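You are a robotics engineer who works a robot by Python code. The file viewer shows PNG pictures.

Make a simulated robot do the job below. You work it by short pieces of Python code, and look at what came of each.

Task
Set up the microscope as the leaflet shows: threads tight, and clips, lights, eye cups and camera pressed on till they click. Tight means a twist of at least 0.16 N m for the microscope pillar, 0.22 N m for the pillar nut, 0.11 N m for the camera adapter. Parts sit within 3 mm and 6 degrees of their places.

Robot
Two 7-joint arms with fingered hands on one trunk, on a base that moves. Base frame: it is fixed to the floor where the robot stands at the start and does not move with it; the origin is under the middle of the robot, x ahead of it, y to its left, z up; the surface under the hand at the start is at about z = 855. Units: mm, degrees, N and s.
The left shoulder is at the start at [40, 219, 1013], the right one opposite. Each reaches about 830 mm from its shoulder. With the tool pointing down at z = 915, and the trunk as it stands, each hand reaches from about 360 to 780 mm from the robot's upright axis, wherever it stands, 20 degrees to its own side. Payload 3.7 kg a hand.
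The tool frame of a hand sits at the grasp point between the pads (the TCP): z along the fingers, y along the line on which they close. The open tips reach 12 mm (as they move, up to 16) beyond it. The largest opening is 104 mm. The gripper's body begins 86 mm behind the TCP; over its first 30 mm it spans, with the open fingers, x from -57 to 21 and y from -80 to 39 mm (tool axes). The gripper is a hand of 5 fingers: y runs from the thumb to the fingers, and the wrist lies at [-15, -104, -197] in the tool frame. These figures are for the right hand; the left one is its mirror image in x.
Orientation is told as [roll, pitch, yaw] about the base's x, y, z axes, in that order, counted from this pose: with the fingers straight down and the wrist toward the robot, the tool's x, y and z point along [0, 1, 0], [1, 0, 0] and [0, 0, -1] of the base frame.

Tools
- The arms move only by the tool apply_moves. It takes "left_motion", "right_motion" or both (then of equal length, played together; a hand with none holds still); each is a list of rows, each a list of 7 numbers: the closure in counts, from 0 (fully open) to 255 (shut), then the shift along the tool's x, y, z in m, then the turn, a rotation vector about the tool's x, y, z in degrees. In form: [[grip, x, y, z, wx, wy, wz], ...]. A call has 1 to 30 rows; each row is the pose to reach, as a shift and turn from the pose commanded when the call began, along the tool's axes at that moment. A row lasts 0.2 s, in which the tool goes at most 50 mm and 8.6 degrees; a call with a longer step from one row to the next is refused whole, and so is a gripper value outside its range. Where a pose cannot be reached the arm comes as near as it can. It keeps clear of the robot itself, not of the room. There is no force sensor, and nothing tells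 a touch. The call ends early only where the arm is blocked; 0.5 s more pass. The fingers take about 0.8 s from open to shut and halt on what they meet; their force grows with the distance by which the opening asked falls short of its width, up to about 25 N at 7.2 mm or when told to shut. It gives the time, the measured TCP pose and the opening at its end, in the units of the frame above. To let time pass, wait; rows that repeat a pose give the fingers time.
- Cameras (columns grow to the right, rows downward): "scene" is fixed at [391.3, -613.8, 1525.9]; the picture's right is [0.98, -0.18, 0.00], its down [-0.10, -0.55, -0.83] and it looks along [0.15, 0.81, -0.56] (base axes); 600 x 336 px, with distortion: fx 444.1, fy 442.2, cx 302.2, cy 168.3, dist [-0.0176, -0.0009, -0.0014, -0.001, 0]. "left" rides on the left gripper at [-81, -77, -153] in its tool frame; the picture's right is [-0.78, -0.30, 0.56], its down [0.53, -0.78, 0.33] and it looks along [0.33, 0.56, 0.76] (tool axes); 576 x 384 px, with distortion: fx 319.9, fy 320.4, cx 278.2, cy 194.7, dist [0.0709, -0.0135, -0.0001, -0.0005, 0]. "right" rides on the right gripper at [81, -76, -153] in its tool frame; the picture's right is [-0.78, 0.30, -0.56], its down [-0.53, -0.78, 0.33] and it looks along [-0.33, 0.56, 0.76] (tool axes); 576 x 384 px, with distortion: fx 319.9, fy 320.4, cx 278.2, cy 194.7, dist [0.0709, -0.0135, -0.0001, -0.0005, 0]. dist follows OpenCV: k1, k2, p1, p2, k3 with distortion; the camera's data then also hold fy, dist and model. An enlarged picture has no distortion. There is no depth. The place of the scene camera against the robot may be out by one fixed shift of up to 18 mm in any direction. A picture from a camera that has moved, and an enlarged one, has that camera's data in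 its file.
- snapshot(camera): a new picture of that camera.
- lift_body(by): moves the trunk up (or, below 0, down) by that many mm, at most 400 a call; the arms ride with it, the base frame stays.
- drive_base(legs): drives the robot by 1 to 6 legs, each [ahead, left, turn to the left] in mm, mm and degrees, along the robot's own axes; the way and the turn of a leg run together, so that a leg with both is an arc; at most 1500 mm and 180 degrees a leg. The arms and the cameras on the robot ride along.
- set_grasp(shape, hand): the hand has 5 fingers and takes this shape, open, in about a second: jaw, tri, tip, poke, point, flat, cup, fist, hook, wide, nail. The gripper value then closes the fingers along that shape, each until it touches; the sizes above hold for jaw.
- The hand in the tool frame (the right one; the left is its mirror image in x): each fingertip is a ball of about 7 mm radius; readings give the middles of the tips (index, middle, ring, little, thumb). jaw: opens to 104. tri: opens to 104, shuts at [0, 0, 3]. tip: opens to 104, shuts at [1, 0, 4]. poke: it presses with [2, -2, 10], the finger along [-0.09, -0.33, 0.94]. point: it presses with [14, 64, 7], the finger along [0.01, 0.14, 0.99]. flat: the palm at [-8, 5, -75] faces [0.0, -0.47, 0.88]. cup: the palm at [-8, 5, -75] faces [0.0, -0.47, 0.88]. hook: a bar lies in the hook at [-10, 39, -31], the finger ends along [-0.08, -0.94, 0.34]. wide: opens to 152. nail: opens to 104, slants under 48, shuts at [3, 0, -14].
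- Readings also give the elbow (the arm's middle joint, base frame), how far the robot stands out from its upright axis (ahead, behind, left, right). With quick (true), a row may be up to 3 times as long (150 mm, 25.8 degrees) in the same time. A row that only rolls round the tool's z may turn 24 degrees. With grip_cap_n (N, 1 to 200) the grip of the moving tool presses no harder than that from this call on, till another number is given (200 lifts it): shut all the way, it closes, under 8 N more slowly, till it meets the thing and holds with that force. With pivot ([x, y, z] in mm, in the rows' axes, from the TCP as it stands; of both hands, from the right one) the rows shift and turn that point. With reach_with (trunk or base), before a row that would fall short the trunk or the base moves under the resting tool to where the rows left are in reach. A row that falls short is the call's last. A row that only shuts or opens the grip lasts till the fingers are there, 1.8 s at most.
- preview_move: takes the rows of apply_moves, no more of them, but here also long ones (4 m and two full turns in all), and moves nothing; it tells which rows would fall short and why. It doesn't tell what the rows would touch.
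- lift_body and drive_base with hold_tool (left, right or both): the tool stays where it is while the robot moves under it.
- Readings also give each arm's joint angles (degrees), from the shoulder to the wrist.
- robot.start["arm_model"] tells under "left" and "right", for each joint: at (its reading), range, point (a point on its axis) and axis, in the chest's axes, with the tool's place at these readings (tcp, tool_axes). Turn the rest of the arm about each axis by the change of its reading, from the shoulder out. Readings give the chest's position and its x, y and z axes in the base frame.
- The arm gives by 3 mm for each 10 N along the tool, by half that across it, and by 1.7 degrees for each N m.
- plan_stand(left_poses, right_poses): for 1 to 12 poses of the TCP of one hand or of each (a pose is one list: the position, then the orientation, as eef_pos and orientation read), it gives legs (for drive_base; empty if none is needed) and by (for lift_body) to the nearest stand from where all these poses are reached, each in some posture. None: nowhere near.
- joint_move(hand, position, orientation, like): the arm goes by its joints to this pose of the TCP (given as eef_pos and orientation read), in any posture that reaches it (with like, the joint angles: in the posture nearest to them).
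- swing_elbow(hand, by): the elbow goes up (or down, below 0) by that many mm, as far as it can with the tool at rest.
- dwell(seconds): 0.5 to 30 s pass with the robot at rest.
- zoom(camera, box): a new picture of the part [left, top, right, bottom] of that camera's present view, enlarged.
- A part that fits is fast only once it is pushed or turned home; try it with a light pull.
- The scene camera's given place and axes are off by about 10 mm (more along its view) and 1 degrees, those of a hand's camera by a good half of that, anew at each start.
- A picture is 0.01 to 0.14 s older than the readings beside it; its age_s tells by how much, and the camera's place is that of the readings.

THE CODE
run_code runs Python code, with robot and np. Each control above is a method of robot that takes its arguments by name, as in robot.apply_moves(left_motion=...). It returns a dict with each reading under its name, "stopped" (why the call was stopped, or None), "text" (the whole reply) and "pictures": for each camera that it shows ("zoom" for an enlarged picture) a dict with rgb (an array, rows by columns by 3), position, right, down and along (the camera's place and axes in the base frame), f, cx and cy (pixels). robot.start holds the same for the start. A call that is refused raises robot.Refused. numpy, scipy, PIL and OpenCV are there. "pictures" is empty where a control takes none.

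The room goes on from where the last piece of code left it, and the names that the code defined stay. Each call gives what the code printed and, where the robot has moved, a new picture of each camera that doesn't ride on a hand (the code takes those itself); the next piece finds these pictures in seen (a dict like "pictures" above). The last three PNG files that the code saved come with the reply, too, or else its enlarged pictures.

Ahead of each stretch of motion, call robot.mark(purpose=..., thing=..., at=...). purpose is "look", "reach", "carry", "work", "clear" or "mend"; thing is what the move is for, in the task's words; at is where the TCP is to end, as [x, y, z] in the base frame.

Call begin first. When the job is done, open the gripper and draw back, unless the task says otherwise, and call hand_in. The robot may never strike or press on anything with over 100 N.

Request:
begin()

```text
The code runs in /workdir/runs/start0.
t: 0.0
left_eef_pos: [357.1, 399.3, 1145.4]
left_orientation: [0.1, 0.2, -0.1]
left_grip_width: 103.9
left_shape: jaw
left_fingertips: [[-6.1, 58.1, 3.4], [11.4, 58.9, 3.4], [27.6, 60.4, -0.2], [43.1, 57.0, -18.5], [-1.0, -59.8, 2.5]]
left_joint angles: [17.6, 120.7, 21.2, 96.4, 118.7, -85.6, 16.3]
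left_elbow: [7.2, 483.2, 1178.2]
right_eef_pos: [425.8, 36.6, 1126.3]
right_orientation: [0.2, 0.1, 0.1]
right_grip_width: 103.4
right_shape: jaw
right_fingertips: [[6.3, 57.9, 3.0], [-11.7, 58.1, 3.3], [-28.0, 59.2, 0.2], [-43.2, 56.9, -18.7], [-0.1, -58.9, 2.0]]
right_joint angles: [126.1, 6.5, -72.3, 83.4, -93.5, 107.5, -104.1]
right_elbow: [291.5, -235.8, 1204.1]
trunk travel left (down, up): [-250.0, 221.0]
robot x, y, heading: [0.0, -0.1, 0.2]
stands out: [501.0, 415.0, 554.0, 311.0]
chest position: [8.7, -6.5, 1014.3]
chest axes: [[1.0, 0.0002, -0.0085], [-0.0001, 1.0, 0.0064], [0.0085, -0.0064, 0.9999]]
at 0 s; pictures: scene
```

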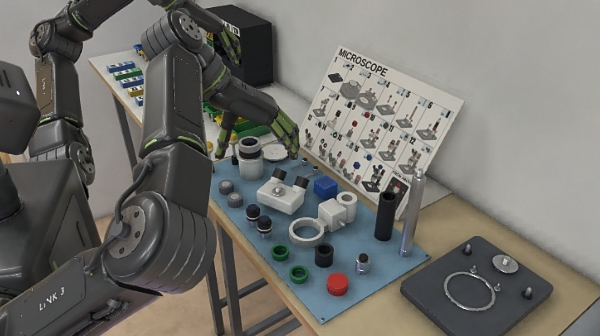

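```python
from PIL import Image
def save(p,name):
    Image.fromarray(np.asarray(p['rgb']).astype('uint8')).save(name)
print(robot.start.keys())
print(robot.start['arm_model'])
r=robot.zoom(camera='scene',box=[295,35,475,225])
p=r['pictures']['zoom']; print({k:(v if k!='rgb' else v.shape) for k,v in p.items()})
save(p,'a.png')
r=robot.snapshot(camera='right'); print(r['pictures'].keys()); save(r['pictures']['right'],'b.png')
r=robot.snapshot(camera='left'); save(r['pictures']['left'],'c.png')
```

```text
dict_keys(['stopped', 'text', 't', 'left_eef_pos', 'left_orientation', 'left_grip_width', 'left_shape', 'left_fingertips', 'left_joint angles', 'left_elbow', 'right_eef_pos', 'right_orientation', 'right_grip_width', 'right_shape', 'right_fingertips', 'right_joint angles', 'right_elbow', 'trunk travel left (down, up)', 'robot x, y, heading', 'stands out', 'chest position', 'chest axes', 'pictures', 'arm_model'])
{'left': {'at': [17.6, 120.69, 21.25, 96.36, 118.71, -85.58, 16.34], 'range': [[-66.0, 170.0], [-23.0, 147.0], [-147.0, 147.0], [2.0, 144.0], [-164.0, 164.0], [-115.0, 115.0], [-172.0, 172.0]], 'point': [[31.4, 157.1, -1.1], [31.4, 225.7, -1.6], [16.3, 307.8, 44.1], [-3.0, 495.8, 162.3], [70.7, 486.7, 222.8], [230.4, 431.8, 328.3], [264.1, 431.2, 284.9]], 'axis': [[-0.0001, -1.0, 0.0064], [0.9506, 0.0019, 0.3104], [0.1584, -0.863, -0.4797], [0.5933, 0.4715, -0.6524], [-0.8019, 0.2758, -0.53], [-0.2237, -0.9612, -0.1617], [-0.6142, 0.0102, 0.7891]], 'slides': [False, False, False, False, False, False, False], 'tcp': [337.8, 414.3, 132.9], 'tool_axes': [[0.0018, 0.9999, -0.0115], [0.9999, -0.0016, 0.0156], [0.0156, -0.0116, -0.9998]]}, 'right': {'at': [126.12, 6.48, -72.28, 83.36, -93.55, 107.53, -104.05], 'range': [[-66.0, 170.0], [-23.0, 147.0], [-147.0, 147.0],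 [2.0, 144.0], [-164.0, 164.0], [-115.0, 115.0], [-172.0, 172.0]], 'point': [[31.4, -144.1, 0.8], [31.4, -212.6, 1.2], [107.3, -223.0, 57.7], [282.5, -228.3, 195.4], [298.4, -145.5, 241.1], [297.9, 39.5, 314.5], [331.7, 39.0, 271.2]], 'axis': [[-0.0001, -1.0, 0.0064], [0.5963, -0.0052, -0.8028], [0.7977, -0.1091, 0.5932], [-0.5956, -0.2976, 0.7461], [-0.0023, 0.9295, 0.3689], [-0.7649, 0.236, -0.5993], [0.6149, -0.0096, -0.7885]], 'slides': [False, False, False, False, False, False, False], 'tcp': [405.6, 52.1, 118.9], 'tool_axes': [[0.0004, 0.9999, -0.0119], [0.9999, -0.0002, 0.0165], [0.0165, -0.0119, -0.9998]]}}
{'position': array([ 391.3, -613.8, 1525.9]), 'right': array([ 0.983 , -0.1833,  0.    ]), 'down': array([-0.1031, -0.5529, -0.8269]), 'along': array([ 0.1516,  0.8128, -0.5624]), 'f': 769.4, 'cx': 155.8, 'cy': 232.6, 'age_s': 0.086, 'rgb': (332, 600, 3)}
dict_keys(['right'])
at 0 s; pictures: a.png, b.png, c.png
```

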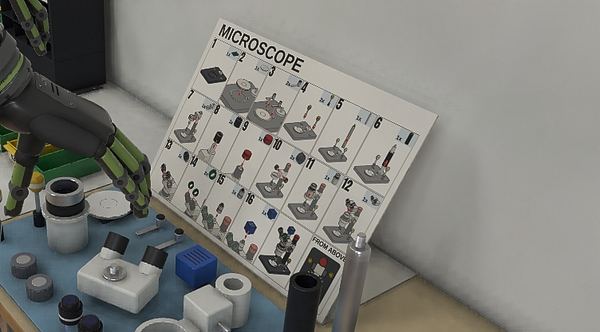

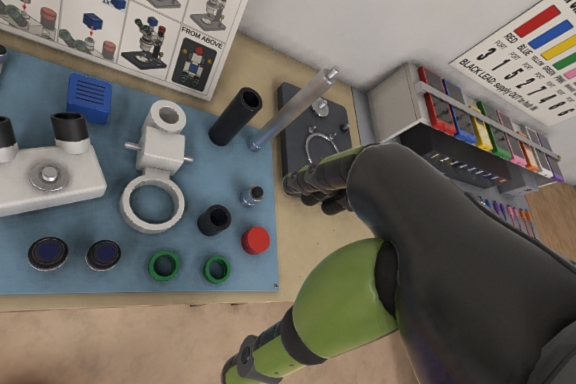

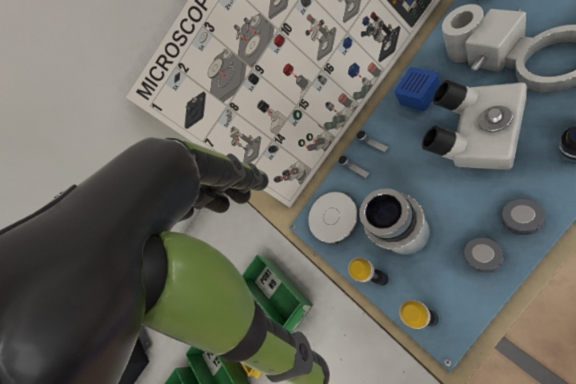

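```python
import cv2
def Z(cam,box,name=None,scale=1.0):
    r=robot.zoom(camera=cam,box=[int(b) for b in box]); p=r['pictures']['zoom']
    if name:
        im=np.asarray(p['rgb']).astype('uint8')
        if scale!=1: im=cv2.resize(im,None,fx=scale,fy=scale,interpolation=cv2.INTER_CUBIC)
        Image.fromarray(im).save(name)
    return p
p=Z('scene',[315,50,415,106],'a.png',2)
p=Z('scene',[375,78,475,134],'b.png',2)
p=Z('scene',[300,88,400,144],'c.png',2)
print(p['rgb'].shape,p['f'])
```

```text
(332, 600, 3) 2614.6
at 0 s; pictures: a.png, b.png, c.png
```

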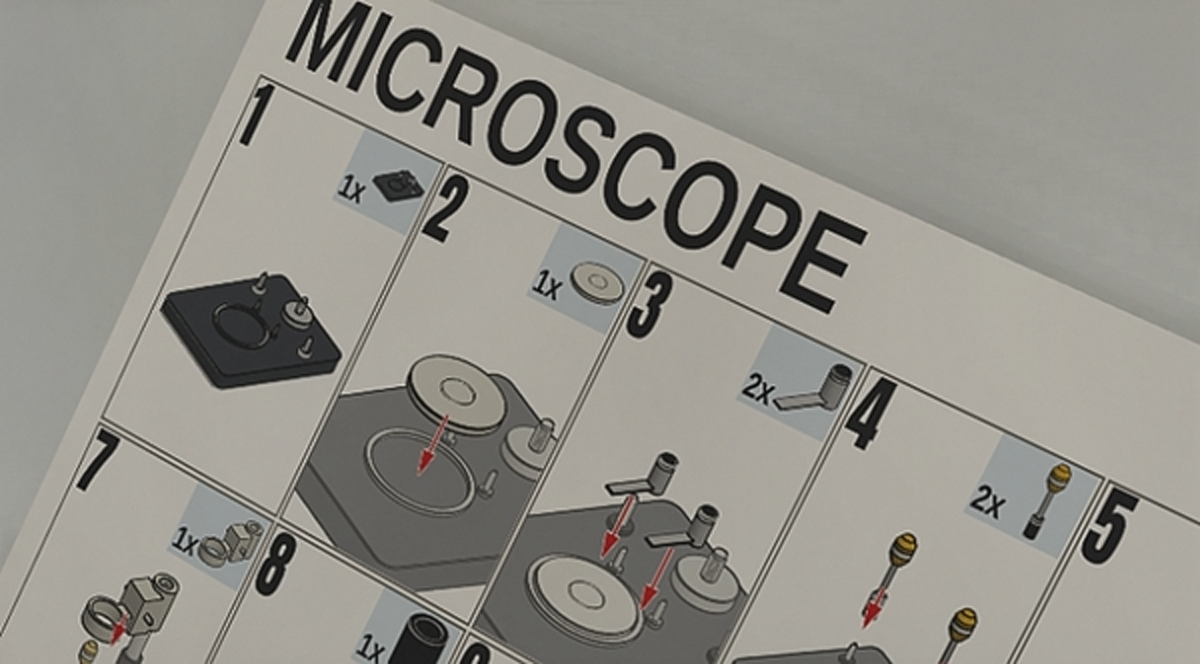

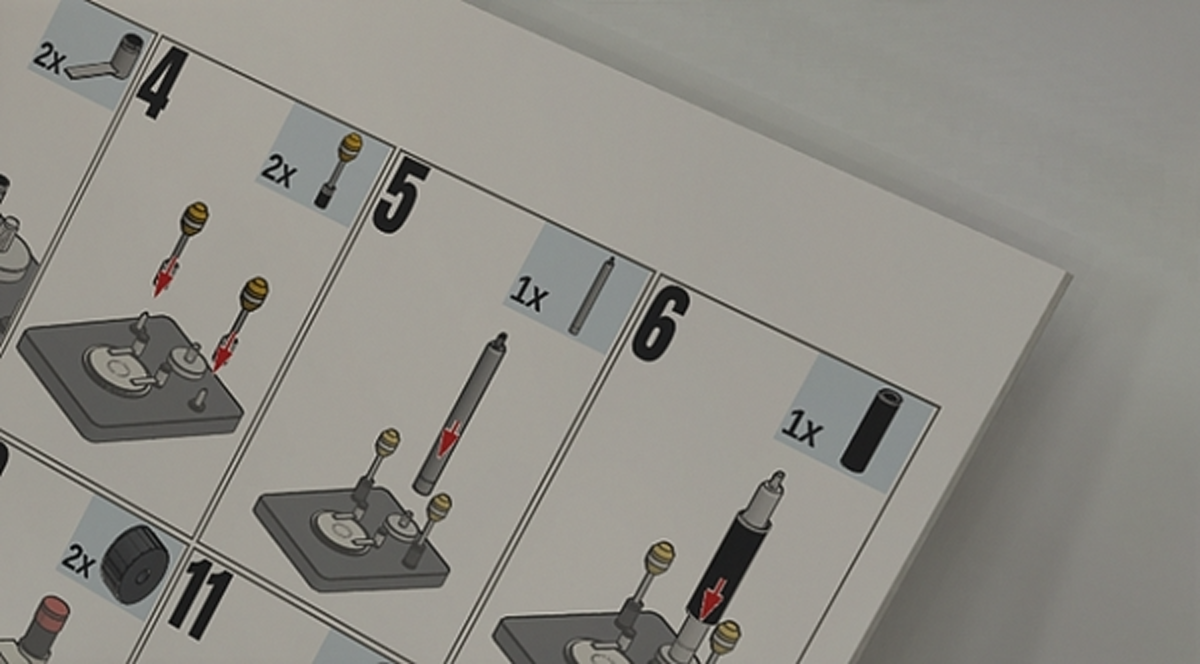

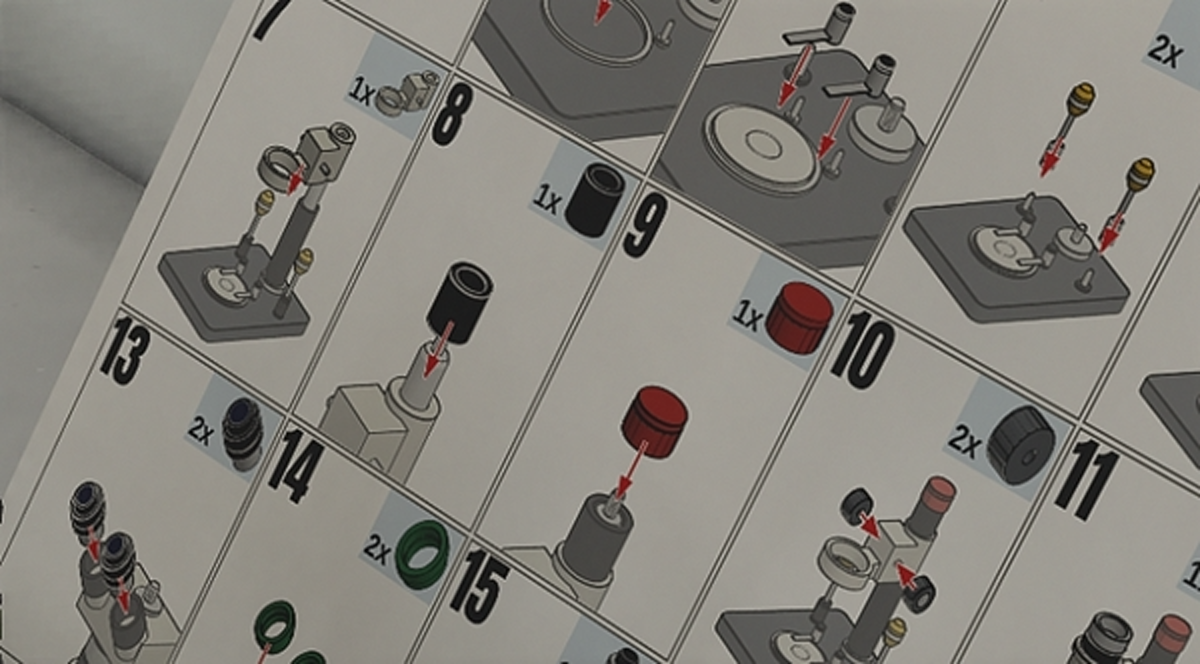

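```python
p=Z('scene',[355,122,455,178],'a.png',2)
p=Z('scene',[290,122,390,178],'b.png',2)
p=Z('scene',[335,152,435,208],'c.png',2)
```

```text
at 0 s; pictures: a.png, b.png, c.png
```

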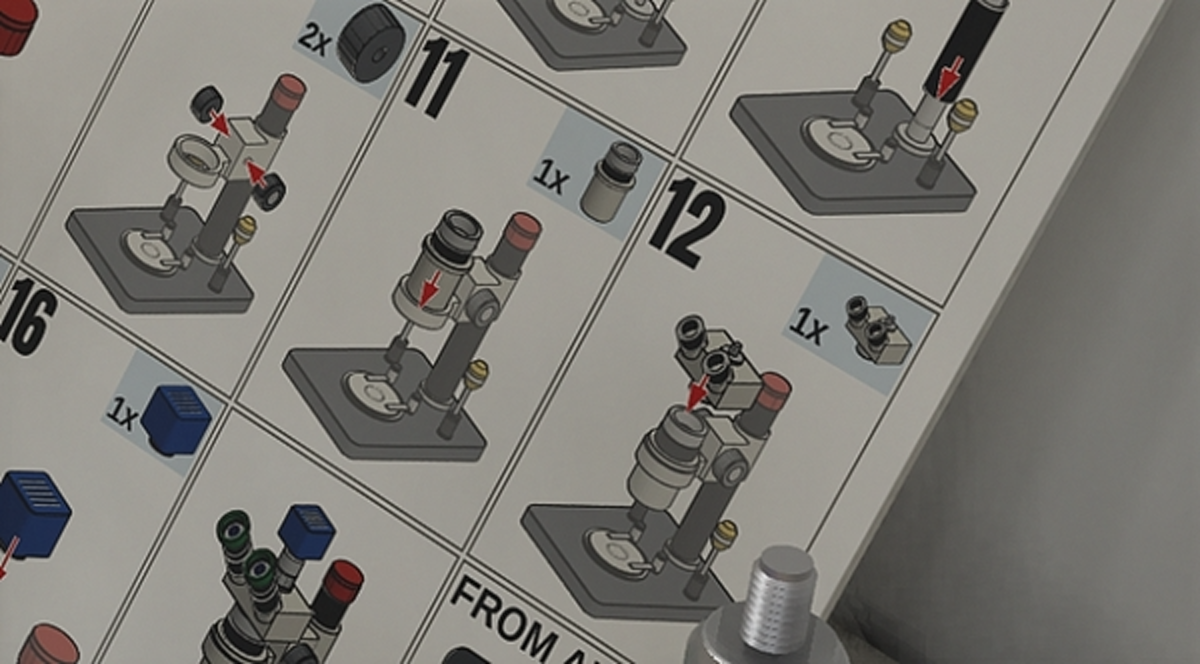

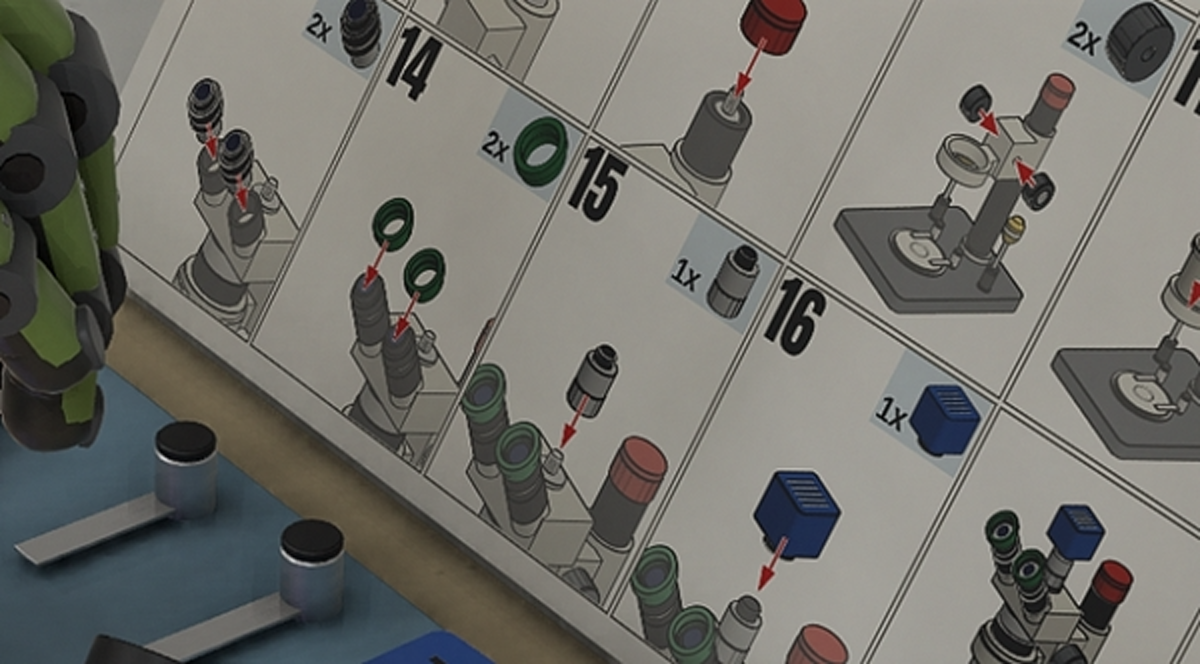

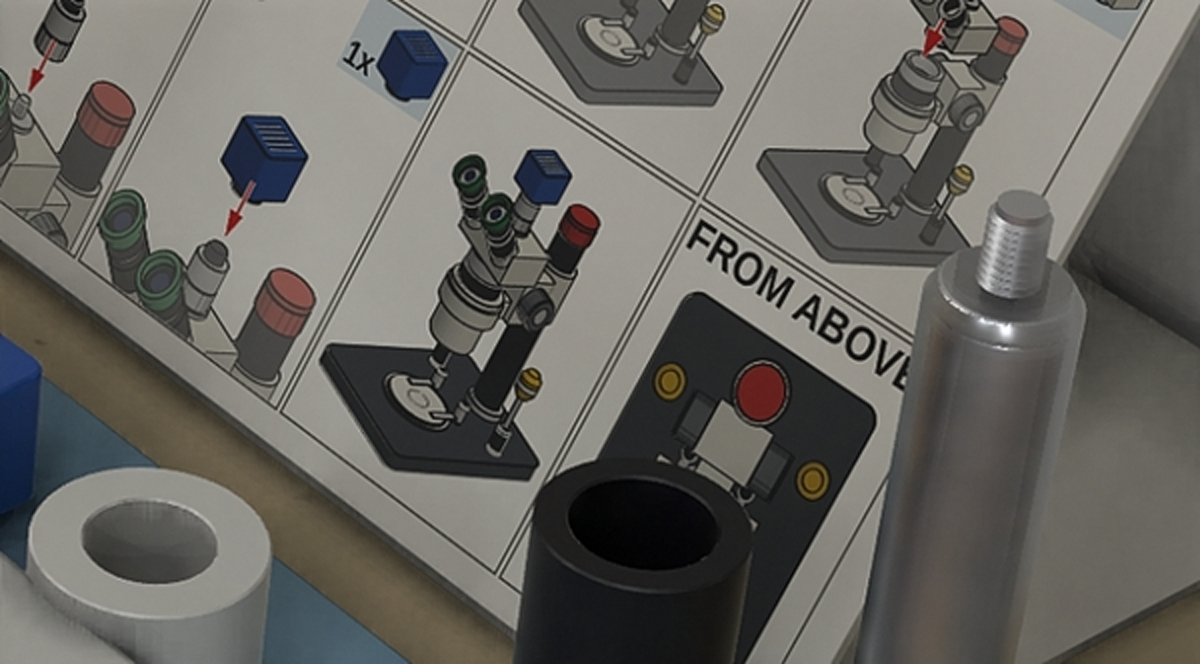

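```python
p=Z('right',[110,0,250,100],'a.png',2)
p=Z('right',[0,0,140,80],'b.png',2)
p=Z('left',[250,60,400,190],'c.png',2)
```

```text
at 0 s; pictures: a.png, b.png, c.png
```

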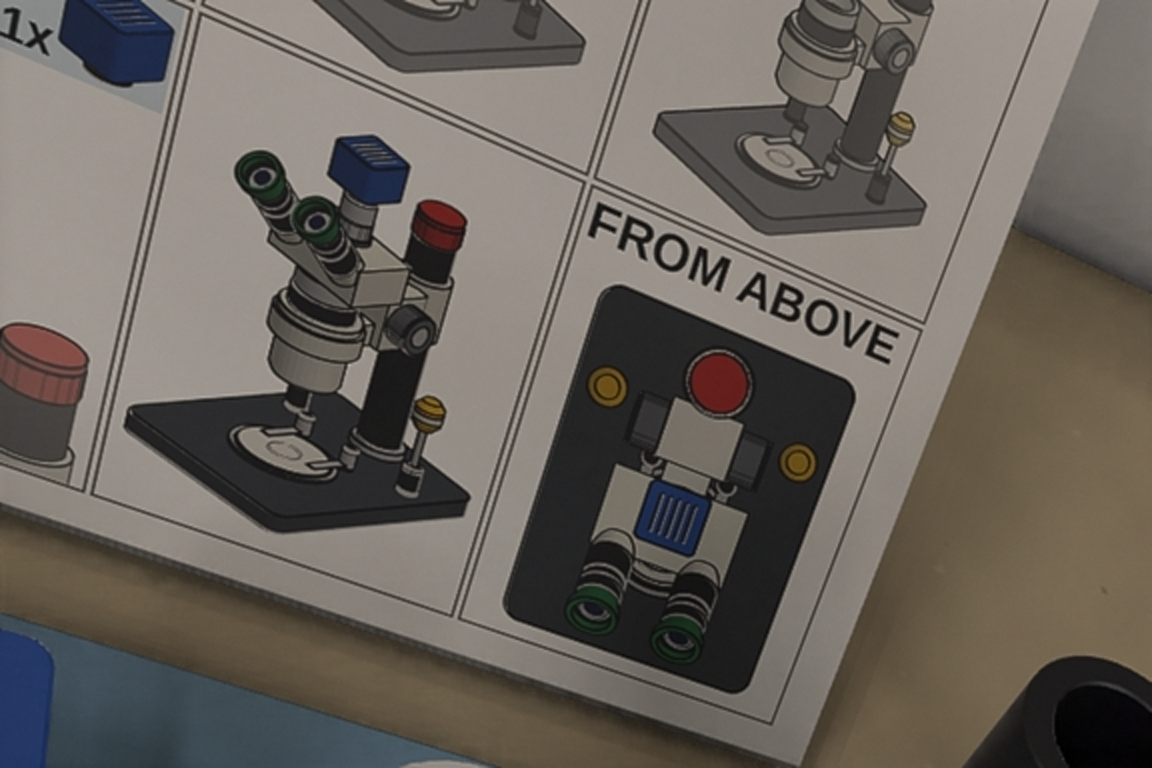

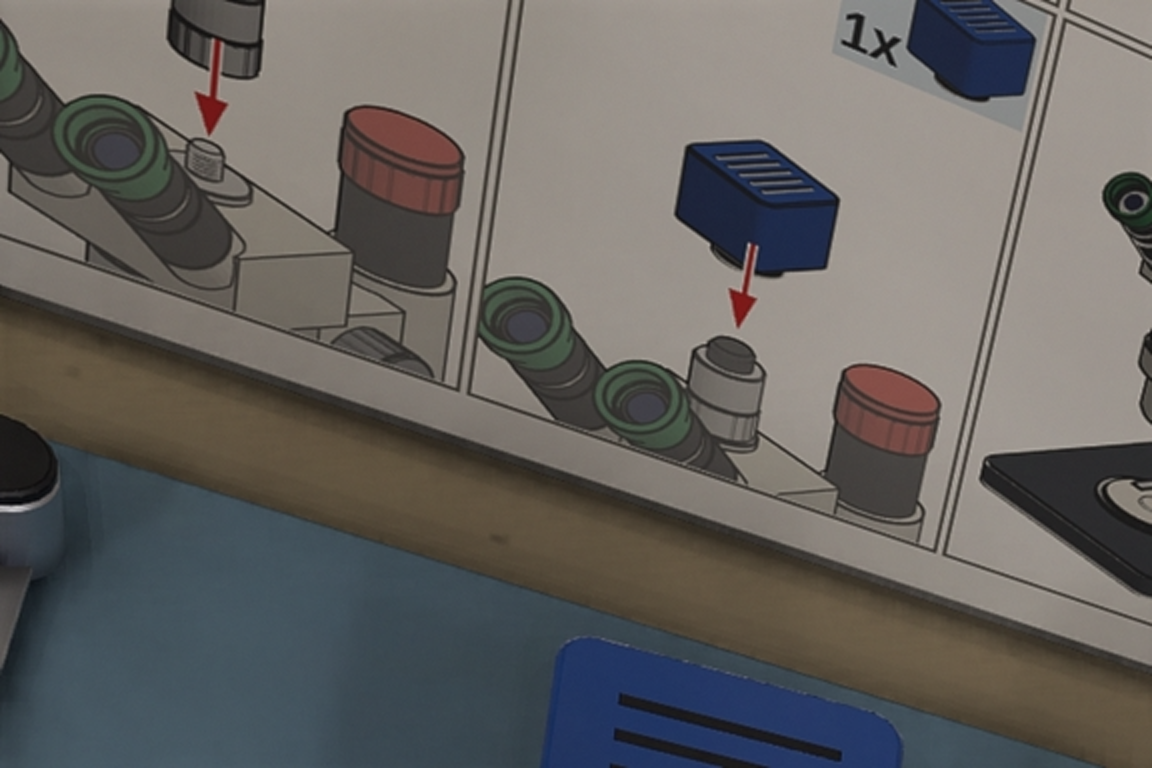

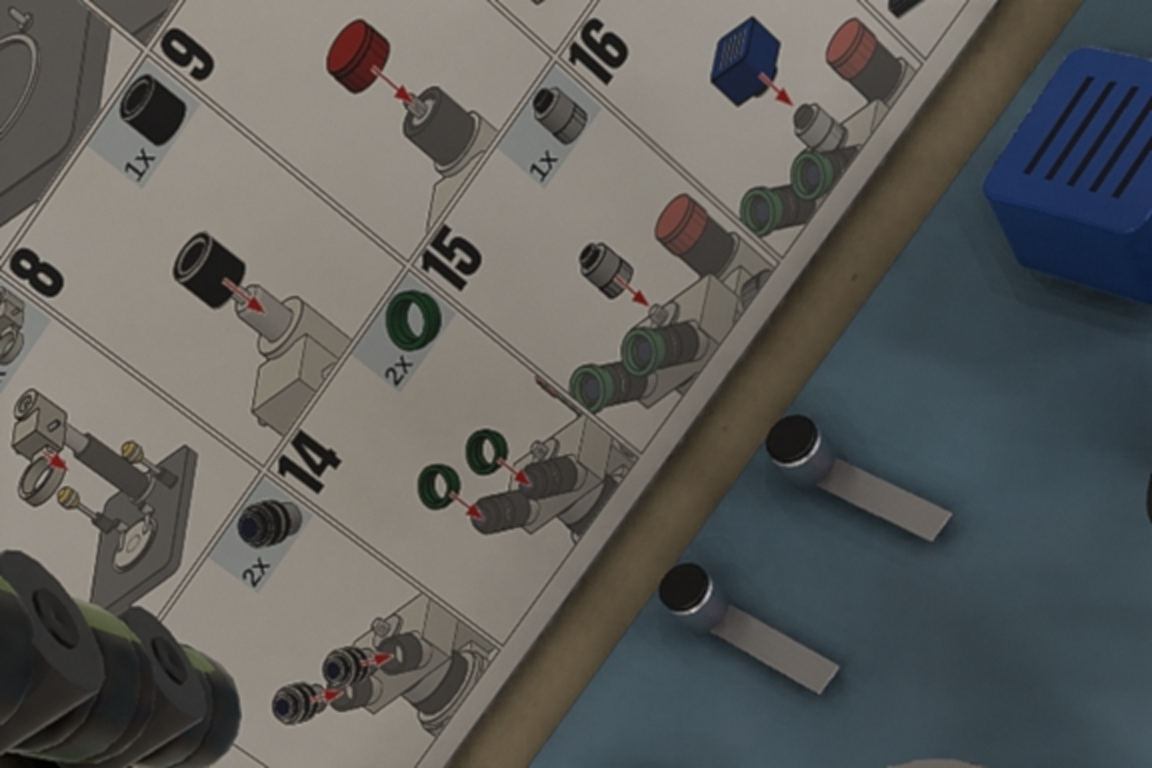

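```python
p=Z('scene',[395,225,565,336],'a.png',2)
p=Z('scene',[205,130,345,220],'b.png',2)
p=Z('scene',[255,185,435,305],'c.png',2)
```

```text
at 0 s; pictures: a.png, b.png, c.png
```

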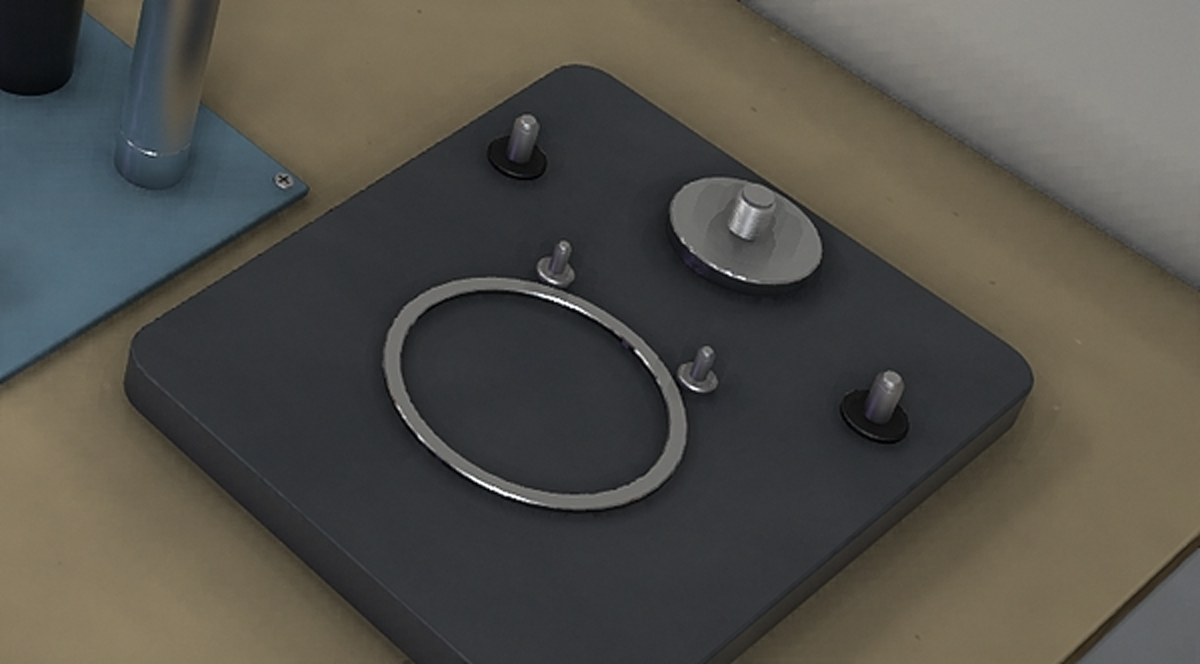

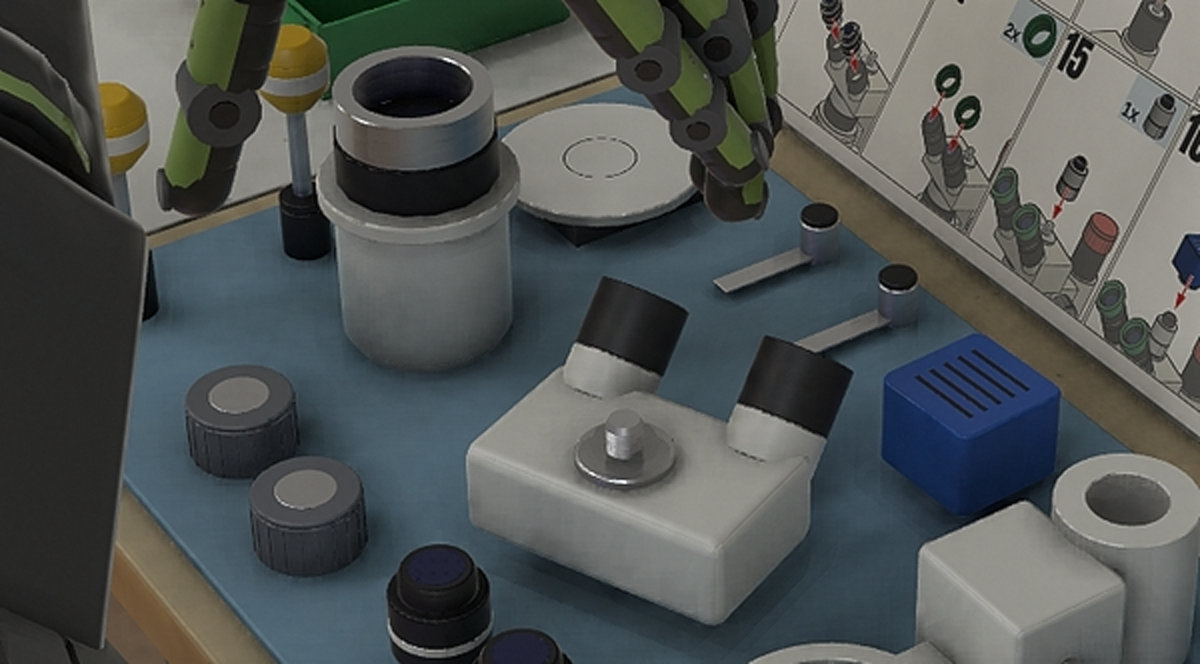

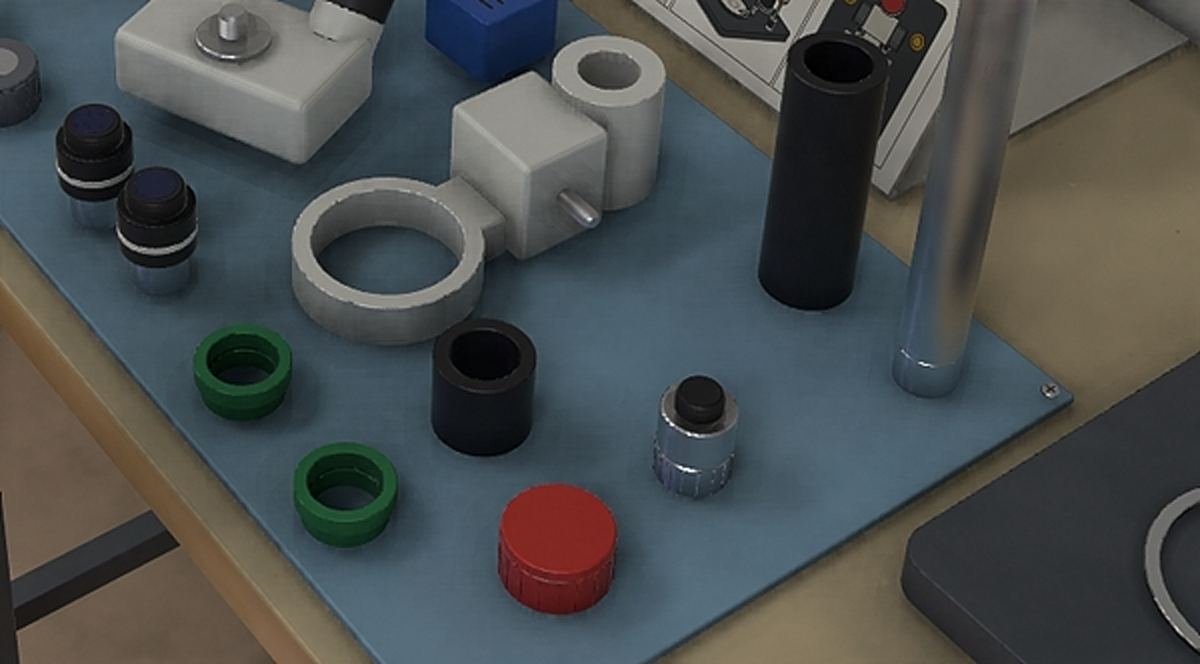

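```python
p=Z('right',[200,55,380,195],'a.png',2)
p=Z('right',[0,60,220,240],'b.png',2)
p=Z('left',[295,160,555,350],'c.png',2)
```

```text
at 0 s; pictures: a.png, b.png, c.png
```

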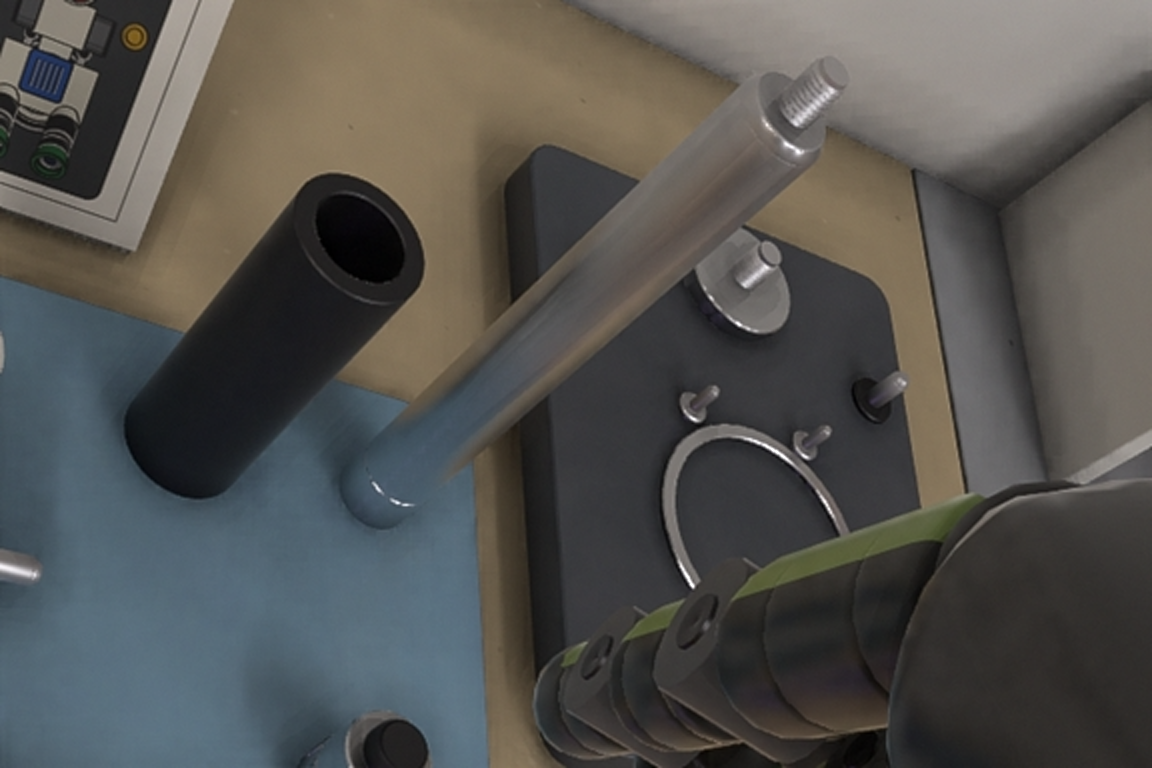

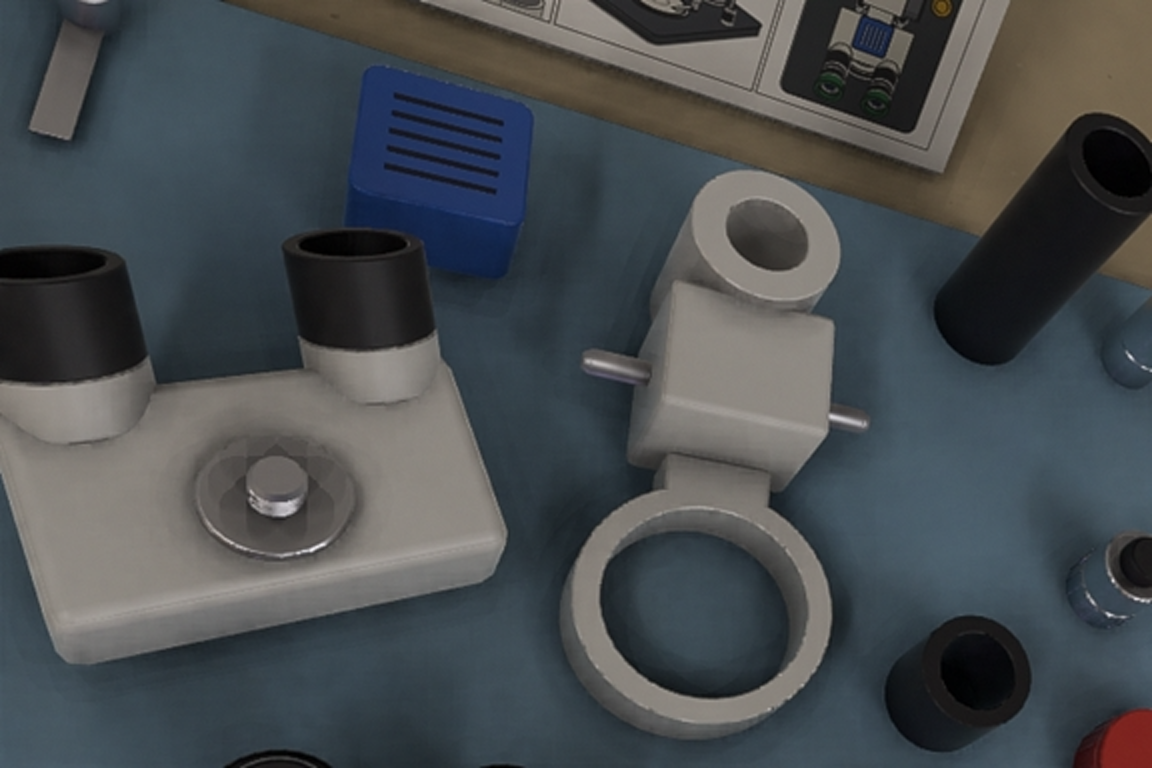

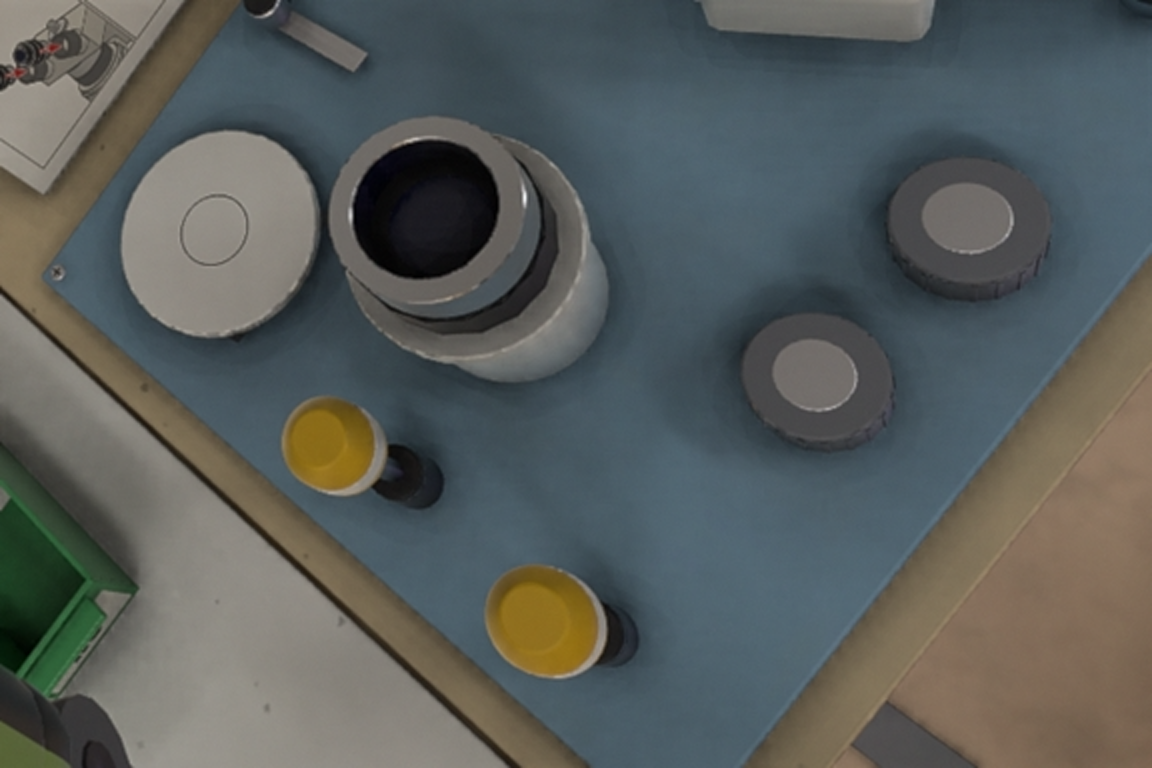

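```python
import time, pickle, os
from scipy.spatial.transform import Rotation as Rot
from scipy.optimize import least_squares
np.set_printoptions(precision=2,suppress=True,linewidth=160)
print([m for m in dir(robot) if not m.startswith('_')])
r=robot.snapshot(camera='right')
print({k:(v if k!='rgb' else v.shape) for k,v in r['pictures']['right'].items()})
print(r['text'])
print({k:(v if k!='rgb' else v.shape) for k,v in robot.start['pictures']['scene'].items()})
t=time.time()
for box in ([0,0,96,64],[96,64,192,128],[0,0,576,384],[200,100,248,132]):
    p=Z('right',box); print({k:(v if k!='rgb' else v.shape) for k,v in p.items()})
print(time.time()-t)
```

```text
['Refused', 'start']
{'position': array([ 348.3,  119.4, 1278. ]), 'right': array([ 0.29, -0.78,  0.56]), 'down': array([-0.78, -0.53, -0.33]), 'along': array([ 0.56, -0.33, -0.76]), 'f': 319.9, 'cx': 278.2, 'cy': 194.7, 'fy': 320.4, 'dist': array([ 0.07, -0.01, -0.  , -0.  ,  0.  ]), 'model': 'radial', 'age_s': 0.085, 'rgb': (384, 576, 3)}
taken
{'position': array([ 391.3, -613.8, 1525.9]), 'right': array([ 0.98, -0.18,  0.  ]), 'down': array([-0.1 , -0.55, -0.83]), 'along': array([ 0.15,  0.81, -0.56]), 'f': 444.1, 'cx': 302.2, 'cy': 168.3, 'fy': 442.2, 'dist': array([-0.02, -0.  , -0.  , -0.  ,  0.  ]), 'model': 'radial', 'age_s': 0.086, 'rgb': (336, 600, 3)}
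{'position': array([ 348.3,  119.4, 1278. ]), 'right': array([ 0.29, -0.78,  0.56]), 'down': array([-0.78, -0.53, -0.33]), 'along': array([ 0.56, -0.33, -0.76]), 'f': 1960.2, 'cx': 1634.8, 'cy': 1144.6, 'age_s': 0.085, 'rgb': (384, 576, 3)}
{'position': array([ 348.3,  119.4, 1278. ]), 'right': array([ 0.29, -0.78,  0.56]), 'down': array([-0.78, -0.53, -0.33]), 'along': array([ 0.56, -0.33, -0.76]), 'f': 1938.1, 'cx': 1083.7, 'cy': 778.0, 'age_s': 0.085, 'rgb': (384, 576, 3)}
{'position': array([ 348.3,  119.4, 1278. ]), 'right': array([ 0.29, -0.78,  0.56]), 'down': array([-0.78, -0.53, -0.33]), 'along': array([ 0.56, -0.33, -0.76]), 'f': 327.8, 'cx': 283.3, 'cy': 194.5, 'age_s': 0.085, 'rgb': (384, 576, 3)}
{'position': array([ 348.3,  119.4, 1278. ]), 'right': array([ 0.29, -0.78,  0.56]), 'down': array([-0.78, -0.53, -0.33]), 'along': array([ 0.56, -0.33, -0.76]), 'f': 3864.9, 'cx': 938.1, 'cy': 1134.9, 'age_s': 0.085, 'rgb': (384, 576, 3)}
3.259481191635132
at 0 s; pictures: 022_zoom.png, 023_zoom.png, 024_zoom.png
```

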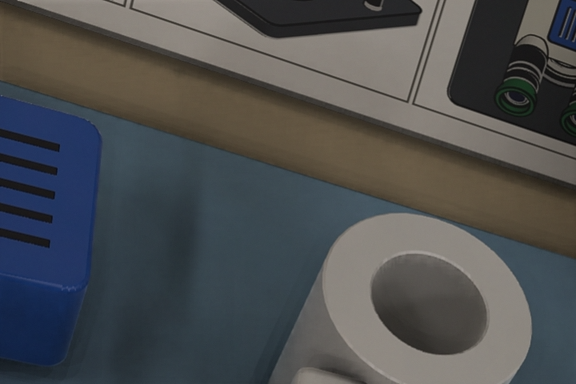

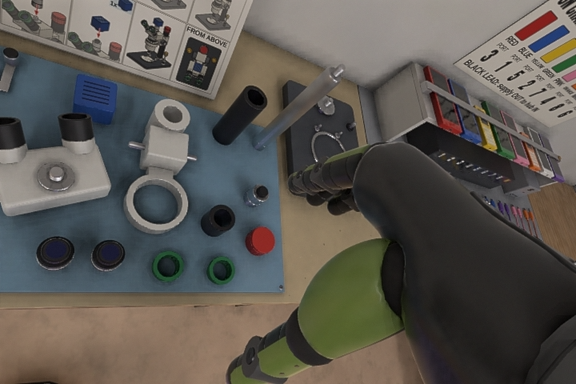

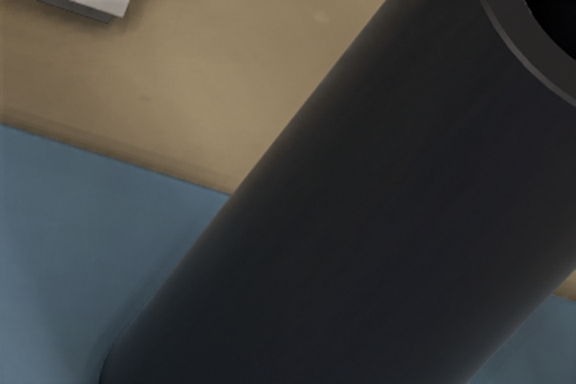

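```python
lib = r'''
import numpy as np, cv2, pickle, os, time
from PIL import Image
from scipy.spatial.transform import Rotation as Rot
from scipy.optimize import least_squares
from scipy.ndimage import map_coordinates, gaussian_filter
A=lambda *a: np.array(a if len(a)>1 else a[0],float)
def unit(v): v=np.asarray(v,float); return v/np.linalg.norm(v)
R0=np.array([[0,1,0],[1,0,0],[0,0,-1.]]).T
def Rtool(o): return Rot.from_euler('xyz',o,degrees=True).as_matrix()@R0
def ori(R): return Rot.from_matrix(R@R0.T).as_euler('xyz',degrees=True)
def rv(v): return Rot.from_rotvec(np.radians(np.asarray(v,float))).as_matrix()
def Rz(a): return rv([0,0,a])
def Ry(a): return rv([0,a,0])
def Rx(a): return rv([a,0,0])
def ortho(M):
    u,s,vt=np.linalg.svd(M); return u@vt
SIZE={'scene':(600,336),'left':(576,384),'right':(576,384)}
INTR={'scene':(444.1,442.2,302.2,168.3,[-0.0176,-0.0009,-0.0014,-0.001,0]),
      'left':(319.9,320.4,278.2,194.7,[0.0709,-0.0135,-0.0001,-0.0005,0]),
      'right':(319.9,320.4,278.2,194.7,[0.0709,-0.0135,-0.0001,-0.0005,0])}
class View:
    def __init__(s,cam,pic,img=None,f=None,cx=None,cy=None):
        s.cam=cam; s.p0=np.array(pic['position'],float)
        s.R0=ortho(np.array([pic['right'],pic['down'],pic['along']],float).T)
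        s.img=np.asarray(pic['rgb']).astype('uint8') if img is None else img
        s.f=pic['f'] if f is None else f; s.cx=pic['cx'] if cx is None else cx; s.cy=pic['cy'] if cy is None else cy
        s.key=(cam,)+tuple(np.round(s.p0,1))
        s.state=dict(ST)
    def pose(s,d=None):
        d=CAL[s.cam] if d is None else d
        R=s.R0@rv(d[3:6]); p=s.p0+s.R0@d[:3]
        e=VCOR.get(s.key)
        if e is not None and USEV[0]: p=p+R@e[:3]; R=R@rv(e[3:6])
        return p,R
    def proj(s,X):
        p,R=s.pose(); c=(np.asarray(X,float)-p)@R
        return np.stack([s.f*c[...,0]/c[...,2]+s.cx,s.f*c[...,1]/c[...,2]+s.cy],-1)
    def nrm(s,uv): uv=np.asarray(uv,float); return np.stack([(uv[...,0]-s.cx)/s.f,(uv[...,1]-s.cy)/s.f],-1)
    def ray(s,uv):
        p,R=s.pose(); n=s.nrm(uv); return p,unit(R@np.array([n[0],n[1],1.]))
    def onz(s,uv,z):
        p,d=s.ray(uv); return p+d*(z-p[2])/d[2]
    def onplane(s,uv,P,n):
        p,d=s.ray(uv); return p+d*((np.asarray(P)-p)@n)/(d@n)
    def crop(s,x0,y0,x1,y1,k=1):
        import copy; v=copy.copy(s)
        M=np.array([[k,0,-k*x0],[0,k,-k*y0]],float)
        v.img=cv2.warpAffine(s.img,M,(int((x1-x0)*k),int((y1-y0)*k)),flags=cv2.INTER_CUBIC)
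        v.f=s.f*k; v.cx=(s.cx-x0)*k; v.cy=(s.cy-y0)*k; return v
    def around(s,X,mm,px=600):
        u=s.proj(X); h=s.f*mm/((np.asarray(X)-s.pose()[0])@s.pose()[1][:,2])
        return s.crop(u[0]-h,u[1]-h,u[0]+h,u[1]+h,px/(2*h))
def tri(obs,verbose=False):
    M=np.zeros((3,3)); b=np.zeros(3); rs=[v.ray(uv) for v,uv in obs]
    for p,d in rs: P=np.eye(3)-np.outer(d,d); M+=P; b+=P@p
    X=np.linalg.solve(M,b)
    if verbose: print(X,[round(float(np.linalg.norm(np.cross(X-p,d))),2) for p,d in rs])
    return X
def zoomv(cam,box):
    r=robot.zoom(camera=cam,box=[int(round(b)) for b in box]); return View(cam,r['pictures']['zoom'])
def mosaic(cam,box=None,k=3):
    W,H=SIZE[cam]; box=[0,0,W,H] if box is None else box
    box=[max(0,box[0]),max(0,box[1]),min(W,box[2]),min(H,box[3])]
    tw,th=W/k,H/k
    nx=max(1,int(np.ceil((box[2]-box[0]-tw)/(tw*0.9)-0.05))+1); ny=max(1,int(np.ceil((box[3]-box[1]-th)/(th*0.9)-0.05))+1)
    xs=np.linspace(box[0],box[2]-tw,nx) if nx>1 else [np.clip((box[0]+box[2]-tw)/2,0,W-tw)]
    ys=np.linspace(box[1],box[3]-th,ny) if ny>1 else [np.clip((box[1]+box[3]-th)/2,0,H-th)]
    T=[zoomv(cam,[x,y,x+tw,y+th]) for y in ys for x in xs]
    if len(T)==1: return T[0]
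    f=INTR[cam][0]*k
    lo=np.min([t.nrm([0,0]) for t in T],0); hi=np.max([t.nrm([t.img.shape[1]-1,t.img.shape[0]-1]) for t in T],0)
    cx,cy=-lo*f; w,h=((hi-lo)*f).astype(int)
    acc=np.zeros((h,w,3),'f4'); ws=np.zeros((h,w),'f4')
    for t in T:
        s=f/t.f; M=np.array([[s,0,cx-s*t.cx],[0,s,cy-s*t.cy]])
        hh,ww=t.img.shape[:2]; yy,xx=np.mgrid[:hh,:ww]
        wt=(np.minimum(np.minimum(xx,ww-1-xx),np.minimum(yy,hh-1-yy)).clip(0,20)).astype('f4')
        wi=cv2.warpAffine(wt,M,(w,h)); acc+=cv2.warpAffine(t.img.astype('f4'),M,(w,h),flags=cv2.INTER_CUBIC,borderMode=cv2.BORDER_REPLICATE)*wi[...,None]; ws+=wi
    v=T[0]; v.img=(acc/np.maximum(ws,1e-6)[...,None]).clip(0,255).astype('uint8'); v.f=f; v.cx=cx; v.cy=cy
    return v
def rawpix(cam,X):
    v=zoomv(cam,[0,0,SIZE[cam][0],SIZE[cam][1]]); p,R=v.pose(); c=(np.atleast_2d(X)-p)@R
    fx,fy,cx,cy,dist=INTR[cam]
    u,_=cv2.projectPoints(c.reshape(-1,1,3),np.zeros(3),np.zeros(3),np.array([[fx,0,cx],[0,fy,cy],[0,0,1]]),np.array(dist,float))
    return u.reshape(-1,2),c[:,2]
def look(cam,X,mm,px=700):
    # sharp square picture of +-mm round the point X
    u,z=rawpix(cam,X); u=u[0]; h=INTR[cam][0]*mm/z[0]; W,H=SIZE[cam]
    k=float(np.clip(px/(2*h),1.0,6)); h*=1.08
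    v=mosaic(cam,[u[0]-h,u[1]-h,u[0]+h,u[1]+h],k)
    return v.around(X,mm,px)
def basis(n):
    n=unit(n); a=np.cross(n,[0,1,0]) if abs(n[1])<0.9 else np.cross(n,[1,0,0]); a=unit(a); return a,np.cross(n,a)
def circ(c,r,n=(0,0,1),N=72):
    a,b=basis(n); t=np.linspace(0,2*np.pi,N,endpoint=False)
    return np.asarray(c,float)+r*(np.outer(np.cos(t),a)+np.outer(np.sin(t),b))
def draw(v,curves=(),pts=(),gain=1.0,grid=0,gamma=1.0):
    im=((v.img/255.*gain).clip(0,1)**gamma*255).astype('uint8').copy()
    if grid:
        for x in range(0,im.shape[1],grid):
            cv2.line(im,(x,0),(x,8),(255,255,0),1); cv2.putText(im,str(x),(x+2,18),0,0.35,(255,255,0),1)
            for y in range(0,im.shape[0],grid): cv2.drawMarker(im,(x,y),(255,255,0),cv2.MARKER_CROSS,3,1)
        for y in range(grid,im.shape[0],grid):
            cv2.line(im,(0,y),(8,y),(255,255,0),1); cv2.putText(im,str(y),(10,y+4),0,0.35,(255,255,0),1)
    cols=[(255,0,0),(0,255,0),(0,255,255),(255,0,255),(255,160,0)]
    for i,c in enumerate(curves):
        for u in v.proj(c):
            if np.all(np.abs(u)<1e4): cv2.circle(im,(int(round(u[0]*8)),int(round(u[1]*8))),7,cols[i%5],-1,cv2.LINE_AA,3)
    for i,X in enumerate(pts):
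        u=v.proj(X)
        if np.all(np.abs(u)<1e4): cv2.drawMarker(im,(int(round(u[0])),int(round(u[1]))),cols[i%5],cv2.MARKER_CROSS,12,1)
    return im
def show(ims,name='a.png'):
    if not isinstance(ims,(list,tuple)): ims=[ims]
    ims=[i.img if hasattr(i,'img') else i for i in ims]; h=max(i.shape[0] for i in ims)
    Image.fromarray(np.hstack([np.pad(i,((0,h-i.shape[0]),(0,0),(0,0))) for i in ims])).save(name)
'''
open('lib.py','w').write(lib)
ST={k:v for k,v in robot.start.items() if k not in('pictures','text','arm_model')}
CAL={c:np.zeros(6) for c in('scene','left','right')}; VCOR={}; USEV=[True]
exec(lib)
t=time.time()
S0=mosaic('scene',[195,35,575,336],6); L0=mosaic('left',None,4); Rr0=mosaic('right',[0,0,400,384],4)
print(time.time()-t,S0.img.shape,L0.img.shape,Rr0.img.shape)
show(S0.crop(0,0,S0.img.shape[1],S0.img.shape[0],0.7),'a.png'); show(L0.crop(0,0,L0.img.shape[1],L0.img.shape[0],0.7),'b.png'); show(Rr0,'c.png')
```

```text
85.17184209823608 (1832, 2316, 3) (1505, 2222, 3) (1503, 1564, 3)
at 0 s; pictures: a.png, b.png, c.png
```

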